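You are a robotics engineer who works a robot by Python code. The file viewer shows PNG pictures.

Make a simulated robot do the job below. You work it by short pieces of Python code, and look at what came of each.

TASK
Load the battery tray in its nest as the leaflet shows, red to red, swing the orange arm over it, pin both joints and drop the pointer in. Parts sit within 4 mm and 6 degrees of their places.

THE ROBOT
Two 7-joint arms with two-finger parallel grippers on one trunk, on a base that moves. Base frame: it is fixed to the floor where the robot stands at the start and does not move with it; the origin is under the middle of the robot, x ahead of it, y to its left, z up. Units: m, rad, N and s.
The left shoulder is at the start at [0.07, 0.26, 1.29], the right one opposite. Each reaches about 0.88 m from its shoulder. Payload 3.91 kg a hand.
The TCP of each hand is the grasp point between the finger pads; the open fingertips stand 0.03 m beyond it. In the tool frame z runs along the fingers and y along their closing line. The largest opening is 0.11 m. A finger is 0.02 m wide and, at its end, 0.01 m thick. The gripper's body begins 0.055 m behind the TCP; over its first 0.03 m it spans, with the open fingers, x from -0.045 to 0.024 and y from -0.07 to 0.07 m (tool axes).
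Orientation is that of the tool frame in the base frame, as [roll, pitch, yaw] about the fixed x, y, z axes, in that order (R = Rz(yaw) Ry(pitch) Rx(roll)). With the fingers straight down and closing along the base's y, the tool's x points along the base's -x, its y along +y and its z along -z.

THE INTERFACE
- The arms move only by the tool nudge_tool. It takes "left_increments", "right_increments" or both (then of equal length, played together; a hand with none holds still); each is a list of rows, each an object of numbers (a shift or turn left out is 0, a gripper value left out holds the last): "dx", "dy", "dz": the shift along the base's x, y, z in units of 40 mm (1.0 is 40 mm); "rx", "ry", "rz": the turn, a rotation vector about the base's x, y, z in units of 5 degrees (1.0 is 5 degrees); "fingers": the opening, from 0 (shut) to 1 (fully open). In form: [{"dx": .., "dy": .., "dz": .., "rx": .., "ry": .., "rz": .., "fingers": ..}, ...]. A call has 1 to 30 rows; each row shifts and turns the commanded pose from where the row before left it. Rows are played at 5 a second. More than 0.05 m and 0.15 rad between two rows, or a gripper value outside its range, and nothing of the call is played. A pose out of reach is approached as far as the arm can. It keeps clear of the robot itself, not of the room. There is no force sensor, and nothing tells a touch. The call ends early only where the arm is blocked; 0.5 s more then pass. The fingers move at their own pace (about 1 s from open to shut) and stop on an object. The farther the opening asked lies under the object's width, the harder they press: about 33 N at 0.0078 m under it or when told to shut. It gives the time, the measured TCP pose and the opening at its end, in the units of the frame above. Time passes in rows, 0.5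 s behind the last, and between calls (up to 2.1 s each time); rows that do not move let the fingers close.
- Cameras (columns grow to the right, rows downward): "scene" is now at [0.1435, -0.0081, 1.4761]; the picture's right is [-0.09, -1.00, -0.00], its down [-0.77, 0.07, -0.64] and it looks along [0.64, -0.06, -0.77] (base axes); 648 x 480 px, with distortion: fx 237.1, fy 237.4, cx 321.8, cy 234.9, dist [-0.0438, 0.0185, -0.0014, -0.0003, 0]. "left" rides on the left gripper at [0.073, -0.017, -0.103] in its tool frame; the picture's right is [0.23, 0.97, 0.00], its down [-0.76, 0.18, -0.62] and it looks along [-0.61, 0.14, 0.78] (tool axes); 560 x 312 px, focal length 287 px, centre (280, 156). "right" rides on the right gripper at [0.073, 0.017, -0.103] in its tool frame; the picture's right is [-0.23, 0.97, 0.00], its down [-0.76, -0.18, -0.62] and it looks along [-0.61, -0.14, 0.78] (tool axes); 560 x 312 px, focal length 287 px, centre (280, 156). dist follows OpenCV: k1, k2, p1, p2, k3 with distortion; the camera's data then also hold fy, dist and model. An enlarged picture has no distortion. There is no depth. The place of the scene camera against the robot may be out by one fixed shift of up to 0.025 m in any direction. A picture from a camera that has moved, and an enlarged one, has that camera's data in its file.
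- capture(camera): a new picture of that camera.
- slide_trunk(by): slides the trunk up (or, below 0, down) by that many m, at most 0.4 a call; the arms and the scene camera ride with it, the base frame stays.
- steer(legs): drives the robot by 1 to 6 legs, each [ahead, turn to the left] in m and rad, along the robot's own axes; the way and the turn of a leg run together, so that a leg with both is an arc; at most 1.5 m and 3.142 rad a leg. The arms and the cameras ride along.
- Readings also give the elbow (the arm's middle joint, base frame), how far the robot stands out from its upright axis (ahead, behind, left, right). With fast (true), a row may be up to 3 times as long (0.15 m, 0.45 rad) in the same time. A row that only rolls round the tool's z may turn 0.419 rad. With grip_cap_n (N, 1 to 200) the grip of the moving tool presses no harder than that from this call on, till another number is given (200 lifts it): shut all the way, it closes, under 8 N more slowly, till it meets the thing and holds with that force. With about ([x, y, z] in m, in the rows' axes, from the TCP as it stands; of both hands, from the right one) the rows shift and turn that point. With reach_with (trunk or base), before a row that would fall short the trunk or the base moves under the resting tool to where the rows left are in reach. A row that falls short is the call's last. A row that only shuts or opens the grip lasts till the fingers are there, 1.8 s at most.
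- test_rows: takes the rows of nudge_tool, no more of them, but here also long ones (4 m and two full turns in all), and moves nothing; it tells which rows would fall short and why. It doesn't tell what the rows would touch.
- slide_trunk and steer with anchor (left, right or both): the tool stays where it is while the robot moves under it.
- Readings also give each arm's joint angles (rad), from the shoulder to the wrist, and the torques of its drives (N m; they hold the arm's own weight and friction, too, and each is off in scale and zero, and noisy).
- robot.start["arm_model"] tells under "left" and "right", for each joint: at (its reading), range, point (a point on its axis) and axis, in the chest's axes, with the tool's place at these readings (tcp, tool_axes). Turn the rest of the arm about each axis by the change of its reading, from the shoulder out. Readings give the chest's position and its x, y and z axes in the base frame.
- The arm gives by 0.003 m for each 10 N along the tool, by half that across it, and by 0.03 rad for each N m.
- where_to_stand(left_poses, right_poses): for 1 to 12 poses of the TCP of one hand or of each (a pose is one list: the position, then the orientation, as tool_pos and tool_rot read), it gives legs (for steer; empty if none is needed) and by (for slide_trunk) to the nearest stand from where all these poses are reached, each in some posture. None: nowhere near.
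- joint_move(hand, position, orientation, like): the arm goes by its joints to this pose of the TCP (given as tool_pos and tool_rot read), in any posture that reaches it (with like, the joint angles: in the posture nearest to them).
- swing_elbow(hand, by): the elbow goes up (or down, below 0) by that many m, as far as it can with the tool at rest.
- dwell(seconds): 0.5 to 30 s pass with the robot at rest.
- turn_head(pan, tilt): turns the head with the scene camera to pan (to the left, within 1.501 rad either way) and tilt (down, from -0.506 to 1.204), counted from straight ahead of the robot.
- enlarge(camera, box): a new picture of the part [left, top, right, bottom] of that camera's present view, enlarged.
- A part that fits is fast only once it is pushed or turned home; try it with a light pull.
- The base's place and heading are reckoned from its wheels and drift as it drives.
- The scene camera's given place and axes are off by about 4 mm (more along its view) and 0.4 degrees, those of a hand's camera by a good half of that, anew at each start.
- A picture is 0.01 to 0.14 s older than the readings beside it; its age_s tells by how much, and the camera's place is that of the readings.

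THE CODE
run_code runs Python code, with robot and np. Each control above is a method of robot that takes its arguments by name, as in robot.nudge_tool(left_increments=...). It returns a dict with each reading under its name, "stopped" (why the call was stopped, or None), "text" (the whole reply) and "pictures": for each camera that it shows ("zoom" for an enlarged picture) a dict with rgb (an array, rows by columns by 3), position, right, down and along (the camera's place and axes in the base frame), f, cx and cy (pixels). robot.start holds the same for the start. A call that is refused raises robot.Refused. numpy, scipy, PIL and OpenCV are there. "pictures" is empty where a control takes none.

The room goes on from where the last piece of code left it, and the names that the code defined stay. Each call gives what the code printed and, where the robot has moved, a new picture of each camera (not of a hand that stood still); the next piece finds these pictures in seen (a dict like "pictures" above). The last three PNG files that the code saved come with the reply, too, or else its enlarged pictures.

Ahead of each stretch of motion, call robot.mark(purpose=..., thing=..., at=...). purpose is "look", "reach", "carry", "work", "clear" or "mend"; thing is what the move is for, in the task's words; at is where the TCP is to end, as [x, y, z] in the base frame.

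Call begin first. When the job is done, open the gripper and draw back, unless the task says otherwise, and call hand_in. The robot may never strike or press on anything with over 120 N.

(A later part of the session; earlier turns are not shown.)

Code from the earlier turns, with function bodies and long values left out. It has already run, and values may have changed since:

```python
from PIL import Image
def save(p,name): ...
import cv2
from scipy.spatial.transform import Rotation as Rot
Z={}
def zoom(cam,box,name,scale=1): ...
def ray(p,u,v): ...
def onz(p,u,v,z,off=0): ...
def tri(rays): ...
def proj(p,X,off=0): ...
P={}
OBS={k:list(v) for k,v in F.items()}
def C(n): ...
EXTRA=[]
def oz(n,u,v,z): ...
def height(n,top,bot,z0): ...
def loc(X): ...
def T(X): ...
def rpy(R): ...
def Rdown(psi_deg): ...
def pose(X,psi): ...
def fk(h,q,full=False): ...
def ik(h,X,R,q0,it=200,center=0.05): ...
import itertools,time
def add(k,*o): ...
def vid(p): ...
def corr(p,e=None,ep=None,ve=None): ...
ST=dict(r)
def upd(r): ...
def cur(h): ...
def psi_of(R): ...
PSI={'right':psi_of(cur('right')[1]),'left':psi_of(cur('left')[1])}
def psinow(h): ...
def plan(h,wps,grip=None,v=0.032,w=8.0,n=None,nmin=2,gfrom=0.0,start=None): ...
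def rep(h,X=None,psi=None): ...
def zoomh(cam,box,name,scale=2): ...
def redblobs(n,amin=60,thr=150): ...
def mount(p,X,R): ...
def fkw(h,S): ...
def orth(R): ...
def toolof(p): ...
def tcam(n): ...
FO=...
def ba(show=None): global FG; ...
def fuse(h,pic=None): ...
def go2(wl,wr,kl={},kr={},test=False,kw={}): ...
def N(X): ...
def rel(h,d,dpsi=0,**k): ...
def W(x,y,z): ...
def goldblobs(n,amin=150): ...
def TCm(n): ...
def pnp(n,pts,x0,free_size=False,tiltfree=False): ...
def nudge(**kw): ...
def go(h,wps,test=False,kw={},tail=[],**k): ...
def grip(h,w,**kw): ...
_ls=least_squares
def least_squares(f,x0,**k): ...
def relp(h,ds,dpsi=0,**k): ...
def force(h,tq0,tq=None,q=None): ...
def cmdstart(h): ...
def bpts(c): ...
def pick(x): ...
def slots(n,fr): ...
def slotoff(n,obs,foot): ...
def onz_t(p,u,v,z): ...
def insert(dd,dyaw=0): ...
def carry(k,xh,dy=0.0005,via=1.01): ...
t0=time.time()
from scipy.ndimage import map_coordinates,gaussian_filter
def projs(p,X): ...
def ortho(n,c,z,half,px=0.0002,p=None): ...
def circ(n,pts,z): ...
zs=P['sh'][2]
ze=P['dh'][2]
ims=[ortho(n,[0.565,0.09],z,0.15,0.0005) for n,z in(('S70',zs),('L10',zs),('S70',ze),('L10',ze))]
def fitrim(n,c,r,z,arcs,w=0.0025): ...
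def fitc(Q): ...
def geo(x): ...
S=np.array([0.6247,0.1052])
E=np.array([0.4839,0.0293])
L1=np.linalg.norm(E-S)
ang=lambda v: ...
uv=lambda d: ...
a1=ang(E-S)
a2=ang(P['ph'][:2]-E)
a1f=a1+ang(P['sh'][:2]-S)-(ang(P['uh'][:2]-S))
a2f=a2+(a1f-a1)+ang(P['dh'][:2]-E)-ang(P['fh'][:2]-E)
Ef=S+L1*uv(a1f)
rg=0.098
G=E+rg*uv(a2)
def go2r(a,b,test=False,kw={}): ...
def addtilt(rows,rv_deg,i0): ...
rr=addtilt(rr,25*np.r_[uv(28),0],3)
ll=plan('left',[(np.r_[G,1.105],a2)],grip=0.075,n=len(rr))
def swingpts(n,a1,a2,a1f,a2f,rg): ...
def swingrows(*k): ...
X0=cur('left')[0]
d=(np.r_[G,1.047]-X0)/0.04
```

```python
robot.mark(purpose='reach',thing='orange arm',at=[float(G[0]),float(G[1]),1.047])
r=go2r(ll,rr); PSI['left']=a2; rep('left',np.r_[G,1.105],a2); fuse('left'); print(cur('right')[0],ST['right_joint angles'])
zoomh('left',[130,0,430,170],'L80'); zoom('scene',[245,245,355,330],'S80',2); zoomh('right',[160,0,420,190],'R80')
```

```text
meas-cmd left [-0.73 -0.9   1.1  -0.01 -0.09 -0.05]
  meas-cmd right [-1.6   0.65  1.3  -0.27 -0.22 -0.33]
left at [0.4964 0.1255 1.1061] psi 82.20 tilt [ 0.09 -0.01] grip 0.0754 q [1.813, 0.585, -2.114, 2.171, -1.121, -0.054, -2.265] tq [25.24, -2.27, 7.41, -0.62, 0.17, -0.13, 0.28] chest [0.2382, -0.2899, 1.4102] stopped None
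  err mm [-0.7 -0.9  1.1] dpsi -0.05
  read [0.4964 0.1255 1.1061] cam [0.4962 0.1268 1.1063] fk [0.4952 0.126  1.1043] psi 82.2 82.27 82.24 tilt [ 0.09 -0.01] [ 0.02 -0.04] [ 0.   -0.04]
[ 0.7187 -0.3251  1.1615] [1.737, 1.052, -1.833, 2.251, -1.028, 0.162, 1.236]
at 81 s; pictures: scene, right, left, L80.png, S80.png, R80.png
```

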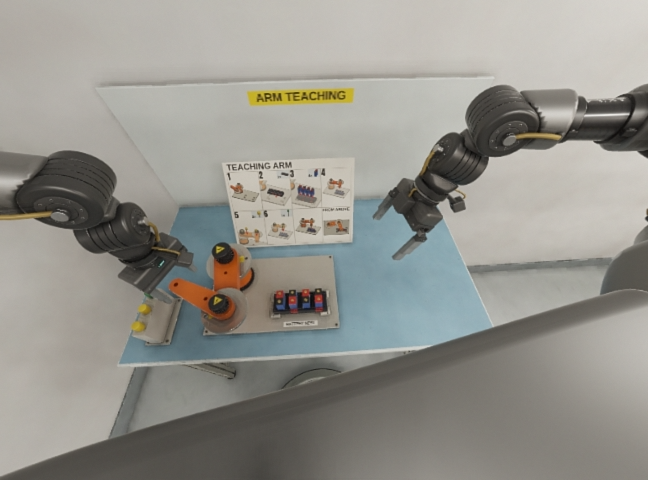

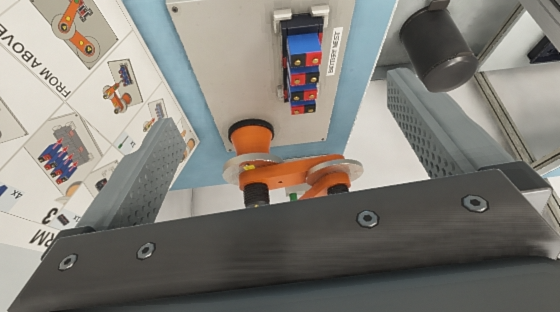

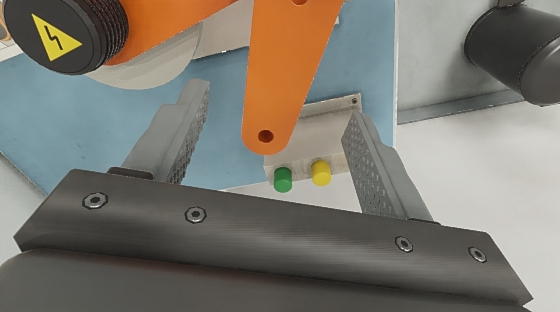

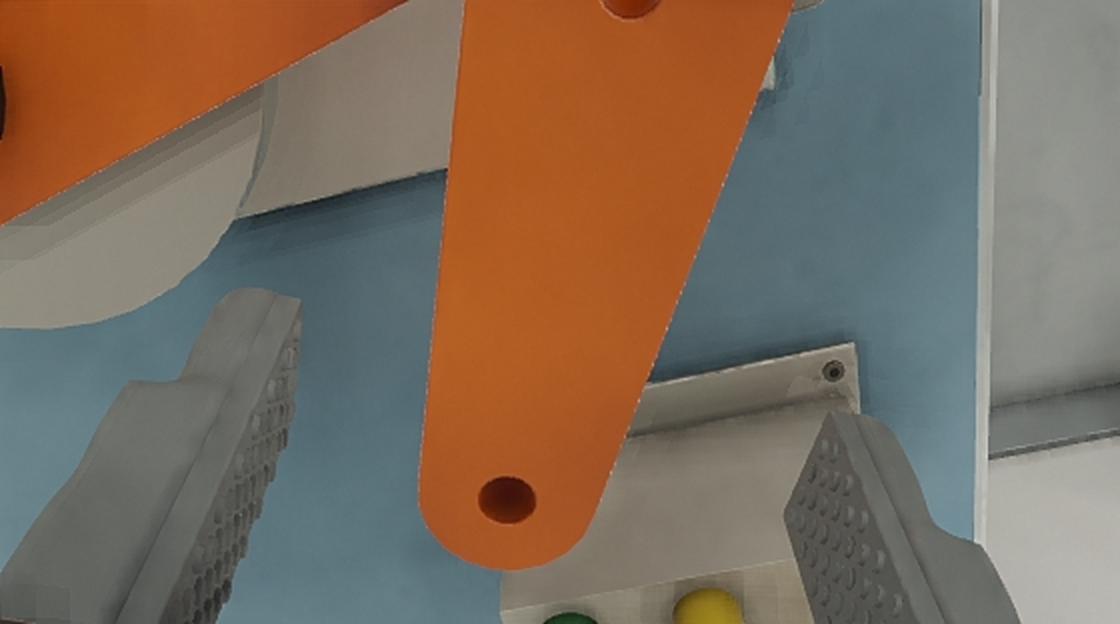

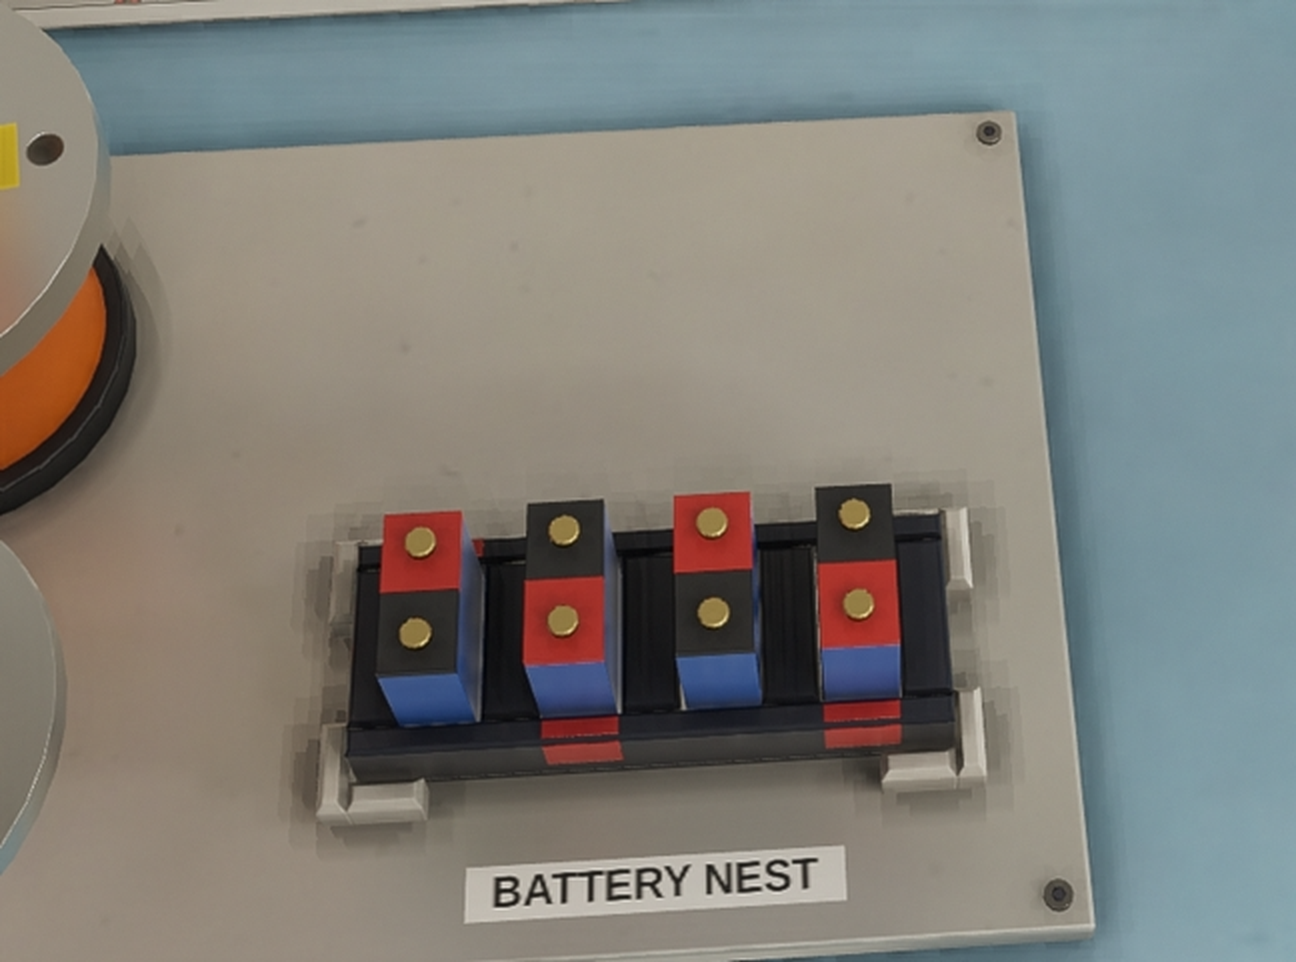

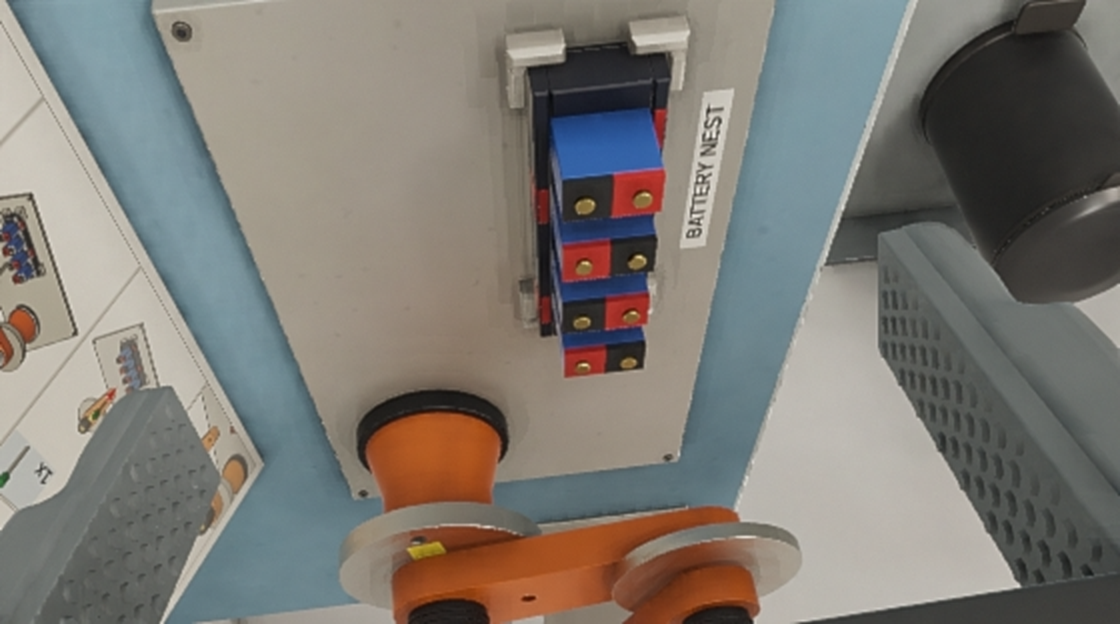

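```python
add('ph',('L80',507,500));add('ss1',('L80',834,371));add('BR',('R80',181,32),('S80',988,132));add('FL',('R80',668,457));add('uh',('R80',529,598));add('FR',('S80',1058,894));add('sh',('S80',45,149))
add('lTL',('R80',680,248),('S80',466,868));add('lBL',('R80',705,245),('S80',465,923));add('lTR',('R80',704,92),('S80',845,845));add('lBR',('R80',734,89),('S80',847,899))
for k,s_,r_ in [('f1b',(420,542),(583,367)),('f1f',(415,633),(628,362)),('f2b',(564,530),(582,322)),('f2f',(562,621),(631,316)),('f3b',(711,522),(584,267)),('f3f',(712,612),(637,261)),('f4b',(854,513),(585,205)),('f4f',(858,604),(643,199))]: OBS[k]=[('S80',*s_),('R80',*r_)]
FO+=[('L80','L80',0.0754,1,1,834,411),('L80','L80',0.0754,-1,1,784,516),('L80','L80',0.0754,1,-1,301,298)]
ba(show=['ph','fh','dh','uh','sh','FR']+[k for k in OBS if k[0]=='f' and k[1] in '1234'])
X,R=toolof(corr(Z['L80'],np.zeros(6))); print(X,psi_of(R),R.T@(P['ph']-X),R.T@(P['fh']-X))
p=TCm('L80'); zz=(R.T@(P['ph']-X))[2]
print([(onz(p,u,v,zz)*1000).round(1) for u,v in [(464,0),(441,250),(421,470),(793,0),(697,250),(612,470)]])
```

```text
rms 0.4411655795347211 epoch [-0.0067  0.0008 -0.0001  0.0076] fg [0.0096 0.0298 0.0005] fres [0.5 0.8 0.3 0.3 1.2 1.  1.1 0.4 0.7 0.1 1.7 0.6 0.7 0.9 0.3 0.8 0.1 0.8 1.1 1.7 0.1 1.2]
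scene [ 0.008   0.0074 -0.0036  0.0071 -0.0035 -0.0036] [0.001  0.001  0.0011 0.0012 0.0012 0.001 ]
scene0 [ 0.0103  0.0046 -0.0016  0.0075 -0.0036 -0.0035] [0.0015 0.0014 0.0015 0.0014 0.0017 0.0015]
left [-0.0007 -0.0006 -0.0031  0.0038  0.0045  0.0066] [0.0002 0.0005 0.0008 0.0012 0.0012 0.0011]
right [ 0.0007 -0.0009  0.0008  0.001   0.0012 -0.0001] [0.0002 0.0005 0.0007 0.0011 0.0012 0.001 ]
FR [ 0.56   -0.2436  0.8699] [0.0004 0.0004 0.001 ] [0.1, 0.3, 0.9, 1.0, 1.4, 0.3, 0.3, 0.4, 0.3, 0.7, 0.1]
dh [0.4554 0.066  1.0122] [0.0005 0.0006 0.001 ] [1.2, 0.6, 0.6, 0.3, 1.7, 0.6, 0.8]
fh [0.4901 0.0752 1.0366] [0.0005 0.0006 0.001 ] [0.7, 1.0, 1.1, 1.3, 0.3, 0.7, 0.5]
ph [0.5028 0.1685 1.0365] [0.0005 0.0007 0.001 ] [1.4, 0.8, 0.5, 0.9, 0.3, 0.4, 0.6, 0.5, 0.5]
uh [0.5787 0.0805 1.003 ] [0.0005 0.0006 0.001 ] [0.7, 0.5, 0.3, 0.4, 0.1, 0.4]
sh [0.6497 0.0597 0.9744] [0.0006 0.0007 0.0012] [0.8, 0.8, 0.6, 0.6, 0.1, 1.0, 0.5]
f1b [ 0.585  -0.0659  0.9366] [0.0005 0.0006 0.0012] [0.3, 0.5]
f1f [ 0.5622 -0.0732  0.9362] [0.0005 0.0006 0.0012] [0.1, 0.2]
f2b [ 0.5976 -0.1007  0.9367] [0.0005 0.0006 0.0011] [0.1, 0.1]
f2f [ 0.5747 -0.1081  0.9362] [0.0005 0.0006 0.0011] [0.0, 0.1]
f3b [ 0.6095 -0.1368  0.9364] [0.0005 0.0005 0.0011] [0.4, 0.6]
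f3f [ 0.5866 -0.1442  0.9362] [0.0005 0.0005 0.0011] [0.4, 0.5]
f4b [ 0.6214 -0.172   0.9364] [0.0005 0.0005 0.0011] [0.3, 0.4]
f4f [ 0.5982 -0.1794  0.9363] [0.0005 0.0005 0.0011] [0.0, 0.0]
[0.4963 0.1263 1.1055] 82.26518110210725 [-0.0427 -0.0007  0.069 ] [ 0.0514 -0.0007  0.069 ]
[array([ 43.1, -24.3,  69. ]), array([  5. , -21.6,  69. ]), array([-39.6, -18.5,  69. ]), array([54., 23., 69.]), array([14.6, 20.7, 69. ]), array([-31.3,  17.9,  69. ])]
at 81 s; pictures: none, as the robot has not moved
```

```python
d=R@np.array([-0.0003,-0.0007,0.058])
r=relp('left',[d*[1,1,0.5],d],v=0.02); tqL0=ST['left_joint torques']
r=grip('left',0,grip_cap_n=25); fuse('left'); print(force('left',tqL0))
zoomh('left',[130,0,430,220],'L81'); zoom('scene',[160,235,270,340],'S81',2)
```

```text
meas-cmd left [ 0.01 -0.76 -1.   -0.01 -0.09 -0.05]
left at [0.4979 0.1258 1.046 ] psi 82.20 tilt [ 0.09 -0.01] grip 0.0754 q [1.67, 0.564, -2.143, 2.079, -1.068, -0.169, -2.337] tq [24.61, -1.99, 7.49, -0.59, 0.25, -0.14, 0.27] chest [0.238, -0.2899, 1.4101] stopped None
  err mm [ 0.8 -0.5 -2.2] dpsi -0.04
  meas-cmd left [-0.09 -0.86 -1.5  -0.01 -0.09 -0.05]
left at [0.4978 0.1257 1.0455] psi 82.20 tilt [ 0.09 -0.01] grip 0.0423 q [1.669, 0.562, -2.143, 2.079, -1.07, -0.171, -2.335] tq [26.95, -1.75, 7.98, -0.21, 0.16, -0.18, 0.22] chest [0.2381, -0.2896, 1.4101] stopped None
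  read [0.4978 0.1257 1.0455] cam [0.4982 0.1256 1.0449] fk [0.4972 0.1253 1.0448] psi 82.2 82.14 82.16 tilt [ 0.09 -0.01] [-0.04 -0.08] [0.1  0.03]
[ 1.1 -0.8 -6.6]
at 85 s; pictures: scene, left, L81.png, S81.png
```

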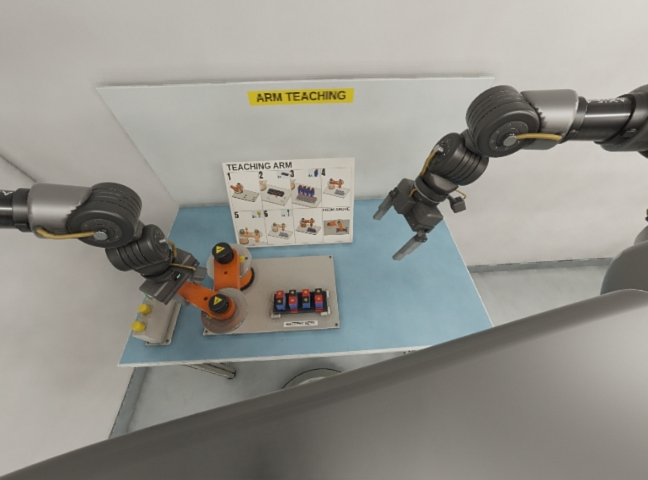

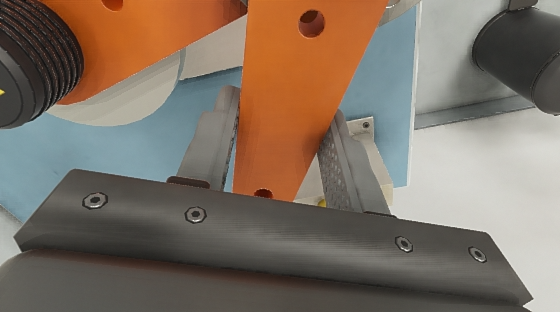

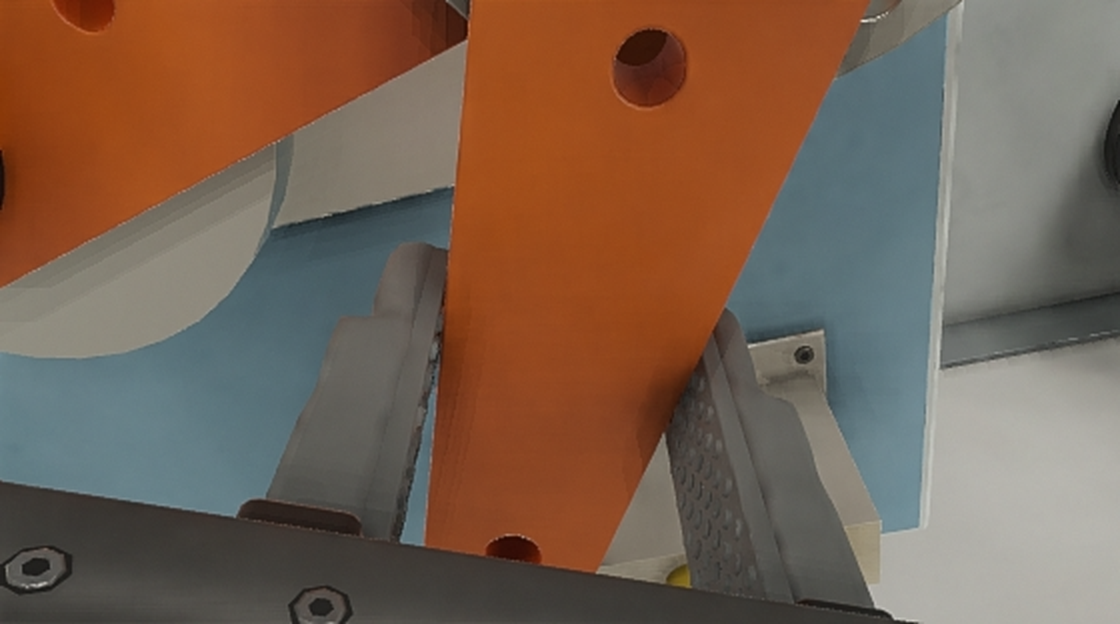

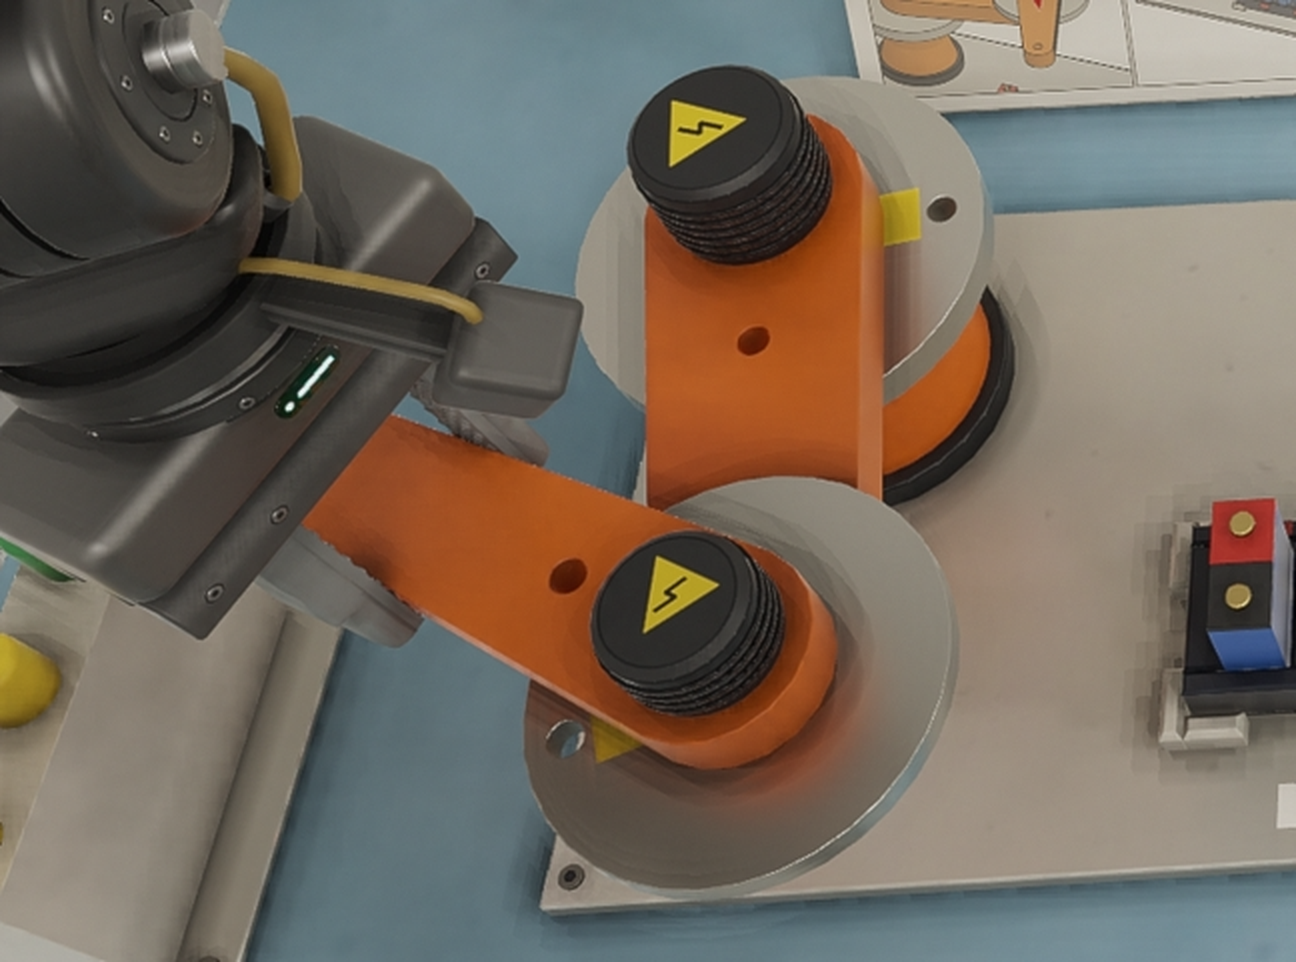

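```python
p=TCm('L81'); fh_t=onz(p,650,68,0.0095); print(fh_t); rg=0.0463+fh_t[0]; print(rg,E+rg*uv(a2))
Gf=Ef+rg*uv(a2f)
robot.mark(purpose='work',thing='orange arm',at=[float(Gf[0]),float(Gf[1]),1.046])
tqL1=ST['left_joint torques']
u0=0.06; b1=a1+(a1f-a1)*u0; b2=a2+(a2f-a2)*u0
r=nudge(left_increments=swingrows(4,a1,a2,b1,b2,rg)); upd(r); PSI['left']=b2; rep('left',np.r_[S+L1*uv(b1)+rg*uv(b2),1.046],b2); print(force('left',tqL1))
zoomh('left',[130,0,430,220],'L82'); zoom('scene',[160,235,270,340],'S82',2)
```

```text
[0.0511 0.0002 0.0095]
0.09735282289598422 [0.497  0.1258]
  meas-cmd left [-0.37  0.92 -1.2   0.   -0.09 -0.47]
left at [0.4915 0.1154 1.0458] psi 89.93 tilt [ 0.09 -0.  ] grip 0.0423 q [1.674, 0.545, -2.152, 2.119, -1.068, -0.188, -2.149] tq [27.89, -2.16, 9.55, -0.52, 0.52, -0.24, 0.46] chest [0.2386, -0.288, 1.4093] stopped None
  err mm [ 0.5  1.7 -0.2] dpsi -0.47
[-2.   1.1 -1.9]
at 86 s; pictures: scene, left, L82.png, S82.png
```

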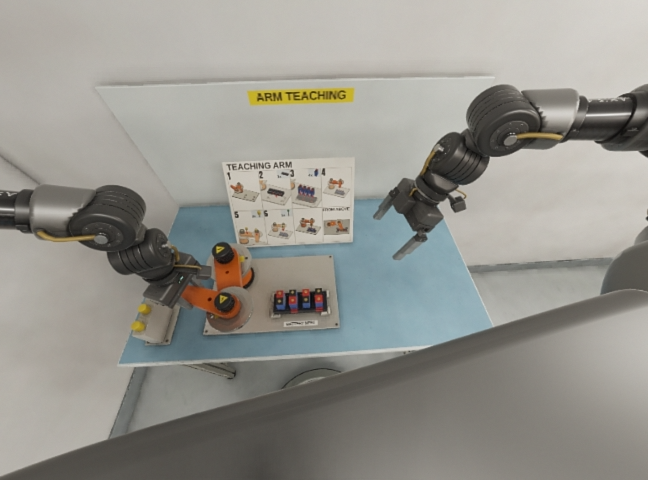

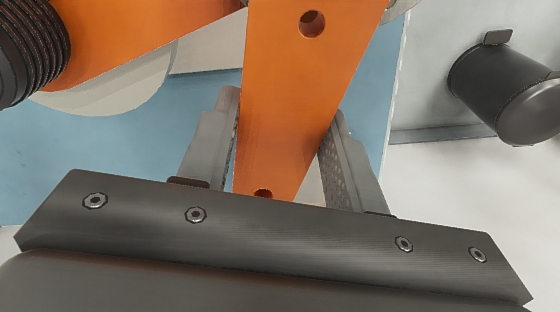

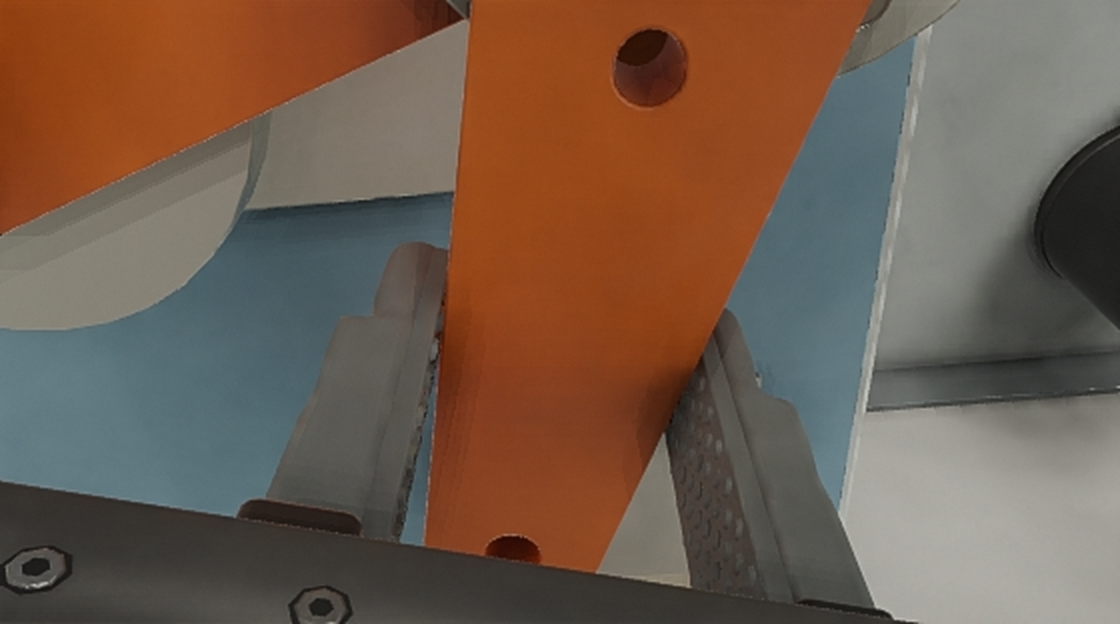

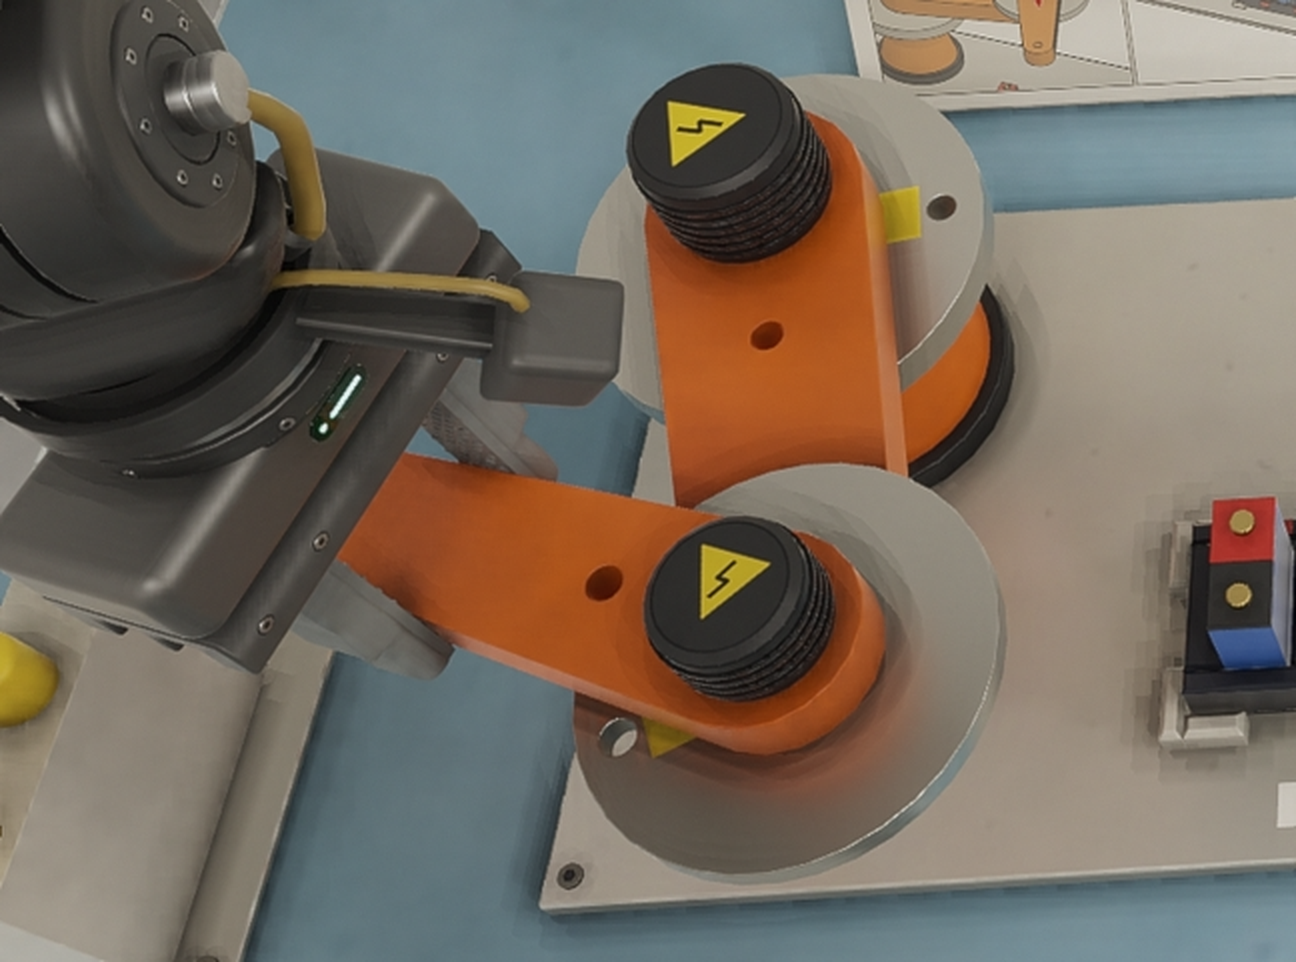

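```python
r=nudge(left_increments=swingrows(26,b1,b2,a1f,a2f,rg)); upd(r); PSI['left']=a2f; rep('left',np.r_[Gf,1.046],a2f); fuse('left')
zoomh('left',[130,0,430,220],'L83'); zoom('scene',[195,220,340,325],'S83',2); zoomh('right',[170,70,370,190],'R83')
```

```text
meas-cmd left [-1.97  0.75 -0.7  -0.18  0.37  0.22]
left at [ 0.6239 -0.0938  1.0463] psi 218.45 tilt [-0.37 -0.18] grip 0.0422 q [1.548, -0.073, -1.911, 1.66, -1.232, -0.045, 0.323] tq [30.38, -1.8, 11.27, -1.36, 0.99, -0.54, -0.18] chest [0.2381, -0.289, 1.411] stopped None
  err mm [-1.1  1.5  0.3] dpsi 0.22
  read [ 0.6239 -0.0938  1.0463] cam [ 0.6257 -0.0938  1.0467] fk [ 0.6239 -0.0949  1.0469] psi -141.55 -141.48 -141.5 tilt [-0.37 -0.18] [-0.26 -0.28] [-0.32 -0.33]
at 92 s; pictures: scene, left, L83.png, S83.png, R83.png
```

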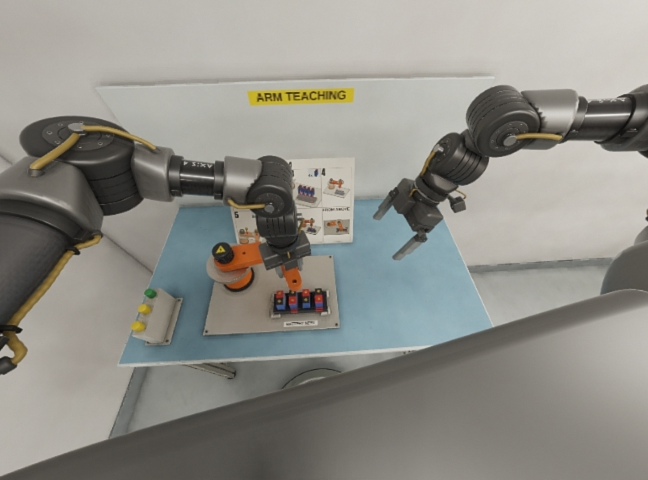

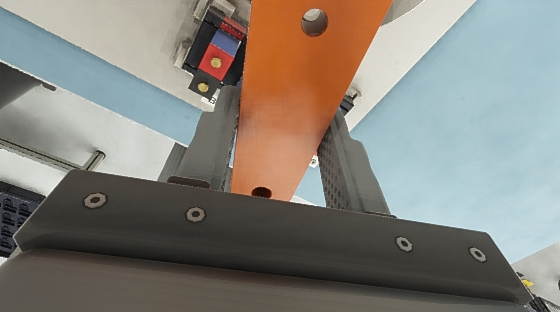

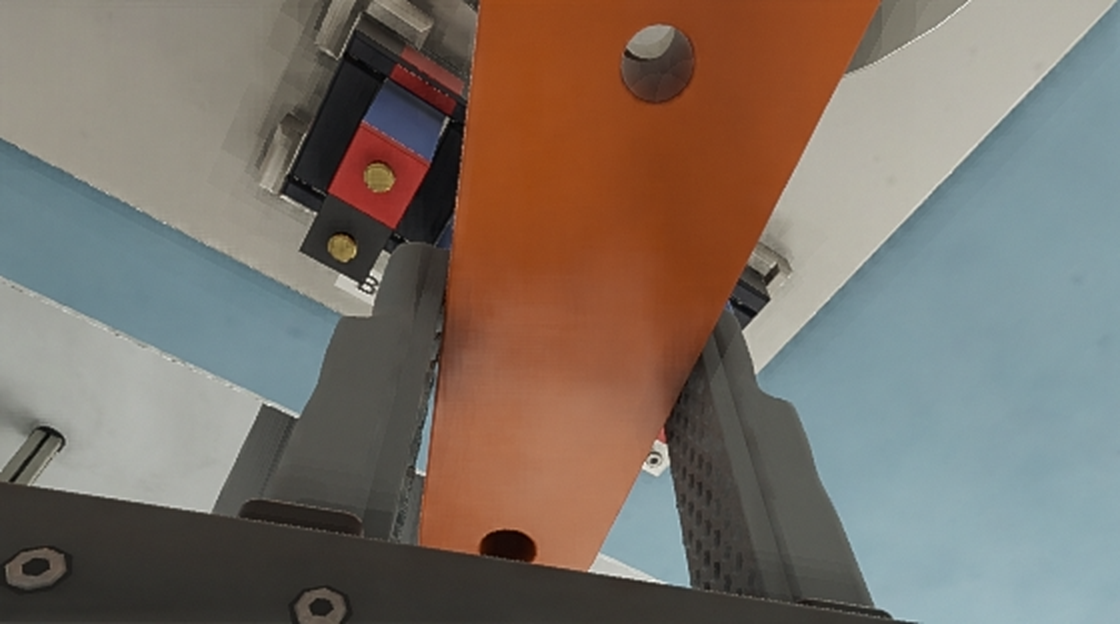

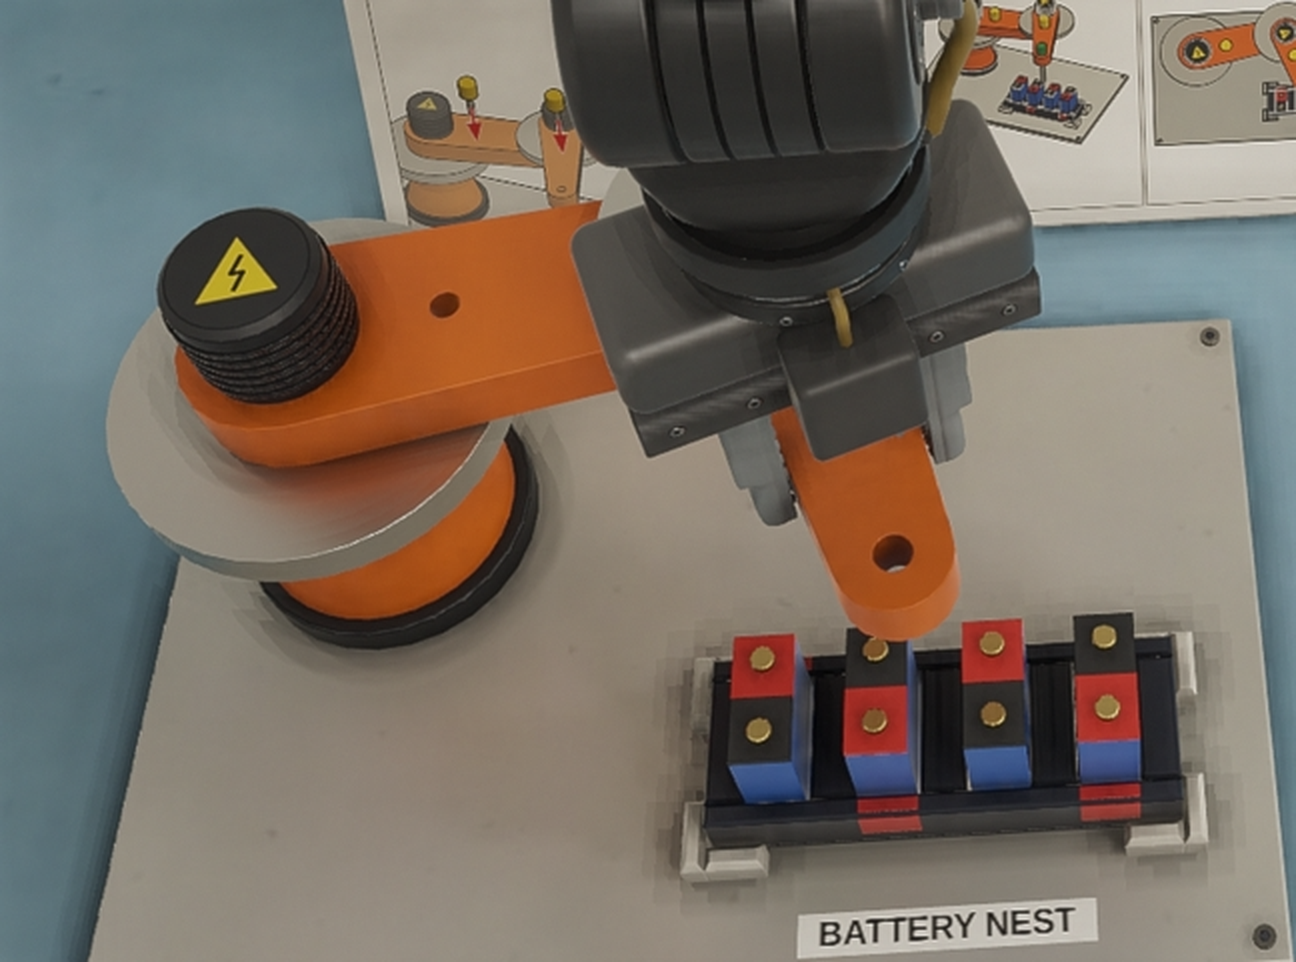

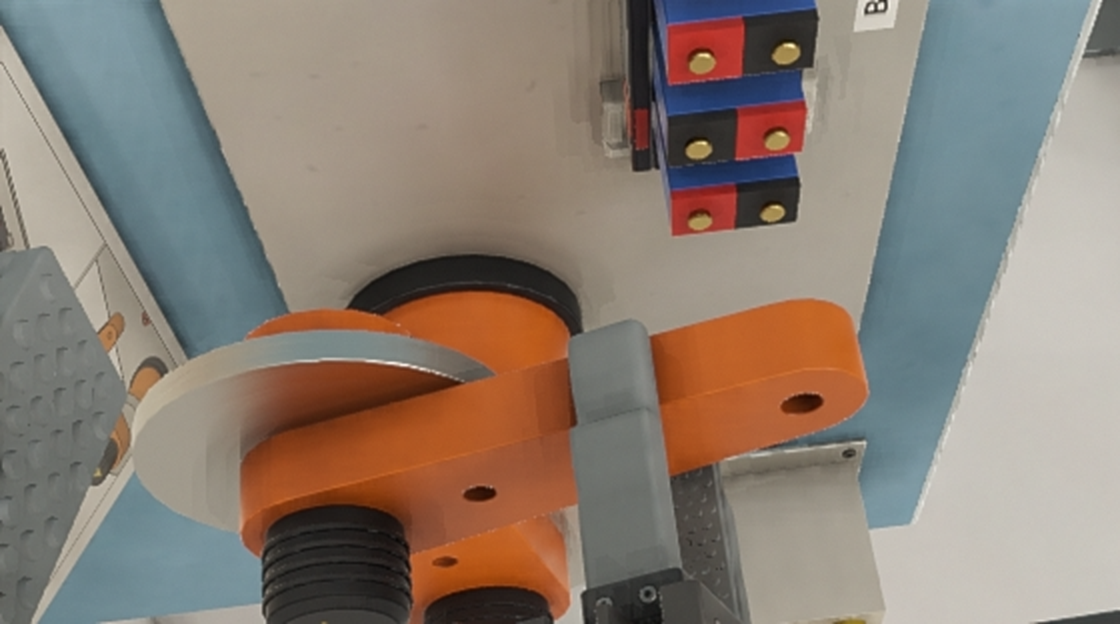

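```python
add('FR',('S83',1264,936));add('BR',('S83',1209,336));add('lTL',('S83',797,916));add('lTR',('S83',1097,897))
for k,s_ in [('f1b',(762,658)),('f1f',(758,730)),('f2f',(874,720)),('f3b',(991,643)),('f3f',(993,713)),('f4b',(1104,636)),('f4f',(1107,707))]: add(k,('S83',*s_))
add('f1b',('R83',699,220),('L83',378,177));add('f1f',('R83',772,212),('L83',342,247));add('ss1',('R83',849,454))
OBS['uh2']=[('S83',444,304),('R83',445,561)];OBS['ph2']=[('S83',893,553),('R83',802,403),('L83',508,547)];OBS['fh2']=[('R83',480,493),('L83',658,63)]
EXTRA.append(lambda PP:np.array([PP['uh2'][2]-PP['uh'][2],PP['ph2'][2]-PP['ph'][2],PP['fh2'][2]-PP['fh'][2]])/0.0002)
ba(show=['uh2','ph2','fh2','sh','uh','fh','ph','dh'])
def jointerr(uh,fh,ph):
    t1=a1+ang(uh[:2]-S)-ang(P['uh'][:2]-S); En=S+L1*uv(t1); t2=ang(ph[:2]-fh[:2])%360; t2b=ang(ph[:2]-En)%360
    # also from the tip alone
    s=_ls(lambda t:S+L1*uv(t[0])+np.linalg.norm(P['ph'][:2]-E)*uv(t[1])-ph[:2],[a1f,a2f]).x
    print('shoulder err deg',t1-a1f,'mm',(uh[:2]-P['sh'][:2])*1000,'| elbow err deg',(t2-t1)-(a2f-a1f),(t2b-t1)-(a2f-a1f),'| from tip',s[0]-a1f,(s[1]-s[0])-(a2f-a1f))
jointerr(P['uh2'],P['fh2'],P['ph2'])
zoomh('left',[285,0,345,45],'L84')
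```

```text
rms 0.4371585015422893 epoch [-0.0066  0.0009 -0.0001  0.0077] fg [0.0096 0.0297 0.0005] fres [0.5 0.9 0.3 0.3 1.2 1.  1.1 0.3 0.7 0.1 1.7 0.6 0.7 1.  0.3 0.8 0.1 0.8 1.  1.7 0.1 1.2]
scene [ 0.0081  0.0071 -0.0035  0.0068 -0.0035 -0.0035] [0.001  0.0009 0.0011 0.0011 0.0012 0.001 ]
scene0 [ 0.0102  0.0045 -0.0016  0.0073 -0.0034 -0.0034] [0.0015 0.0014 0.0015 0.0014 0.0016 0.0015]
left [-0.0008 -0.0005 -0.003   0.0041  0.0048  0.0069] [0.0002 0.0005 0.0008 0.0011 0.0012 0.0011]
right [ 0.0007 -0.0008  0.0008  0.0014  0.0011 -0.0001] [0.0002 0.0005 0.0007 0.001  0.0011 0.001 ]
dh [0.4555 0.066  1.0122] [0.0005 0.0006 0.0009] [1.1, 0.6, 0.6, 0.3, 1.7, 0.6, 0.8]
fh [0.4902 0.0753 1.0366] [0.0005 0.0006 0.0009] [0.7, 1.0, 1.2, 1.3, 0.3, 0.7, 0.5]
ph [0.5029 0.1685 1.0364] [0.0005 0.0007 0.0009] [1.4, 0.7, 0.5, 0.9, 0.3, 0.4, 0.6, 0.6, 0.6]
uh [0.5789 0.0806 1.0028] [0.0005 0.0006 0.0009] [0.8, 0.6, 0.5, 0.5, 0.1, 0.1]
sh [0.6498 0.0598 0.9744] [0.0005 0.0006 0.0011] [0.7, 0.9, 0.6, 0.6, 0.1, 0.9, 0.4]
uh2 [0.65   0.0597 1.0028] [0.0005 0.0007 0.0009] [0.2, 0.7]
ph2 [ 0.5904 -0.1193  1.0364] [0.0004 0.0005 0.0009] [0.4, 0.4, 0.7]
fh2 [ 0.6655 -0.0625  1.0365] [0.0005 0.0005 0.0009] [0.6, 0.5]
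shoulder err deg 0.4544274055178903 mm [ 0.2434 -0.0395] | elbow err deg -1.6004403334751487 -1.5992168829392313 | from tip 0.3929012636111935 -1.5279919213846824
at 92 s; pictures: L84.png
```

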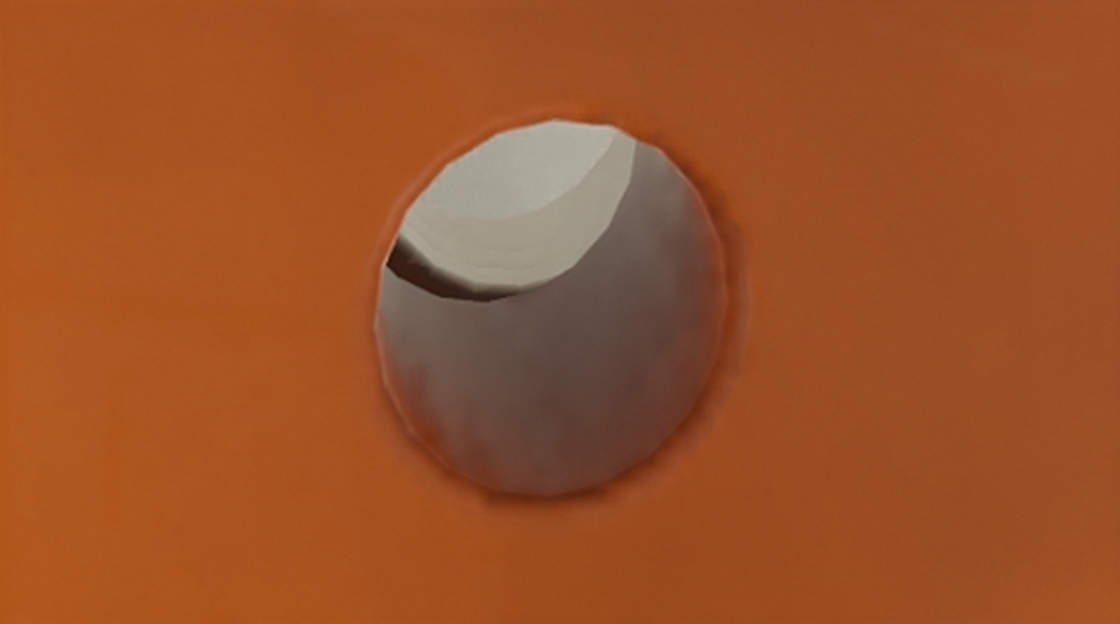

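```python
def trim(d1,d2):
    d=L1*np.radians(d1)*uv(a1f+90)+rg*np.radians(d2)*uv(a2f+90)
    r=nudge(left_increments=[dict(dx=float(d[0]/0.08),dy=float(d[1]/0.08),rz=float(d2/10))]*2); upd(r); PSI['left']+=d2; rep('left')
trim(-0.3,1.3); fuse('left')
zoomh('left',[285,0,345,45],'L85'); zoom('scene',[195,220,340,325],'S85',2); zoomh('right',[170,70,370,190],'R85')
```

```text
meas-cmd left [-0.6   0.29 -0.5  -0.32  0.33  0.07]
left at [ 0.6259 -0.0964  1.0465] psi 219.59 tilt [-0.33 -0.32] grip 0.0422 q [1.546, -0.077, -1.908, 1.656, -1.236, -0.045, 0.342] tq [31.58, -2.25, 11.98, -1.17, 0.57, -0.51, -0.08] chest [0.2396, -0.2893, 1.41] stopped None
  read [ 0.6259 -0.0964  1.0465] cam [ 0.6253 -0.0954  1.0462] fk [ 0.6256 -0.0969  1.0457] psi -140.41 -140.4 -140.44 tilt [-0.33 -0.32] [-0.44 -0.45] [-0.39 -0.3 ]
at 92 s; pictures: scene, L85.png, S85.png, R85.png
```

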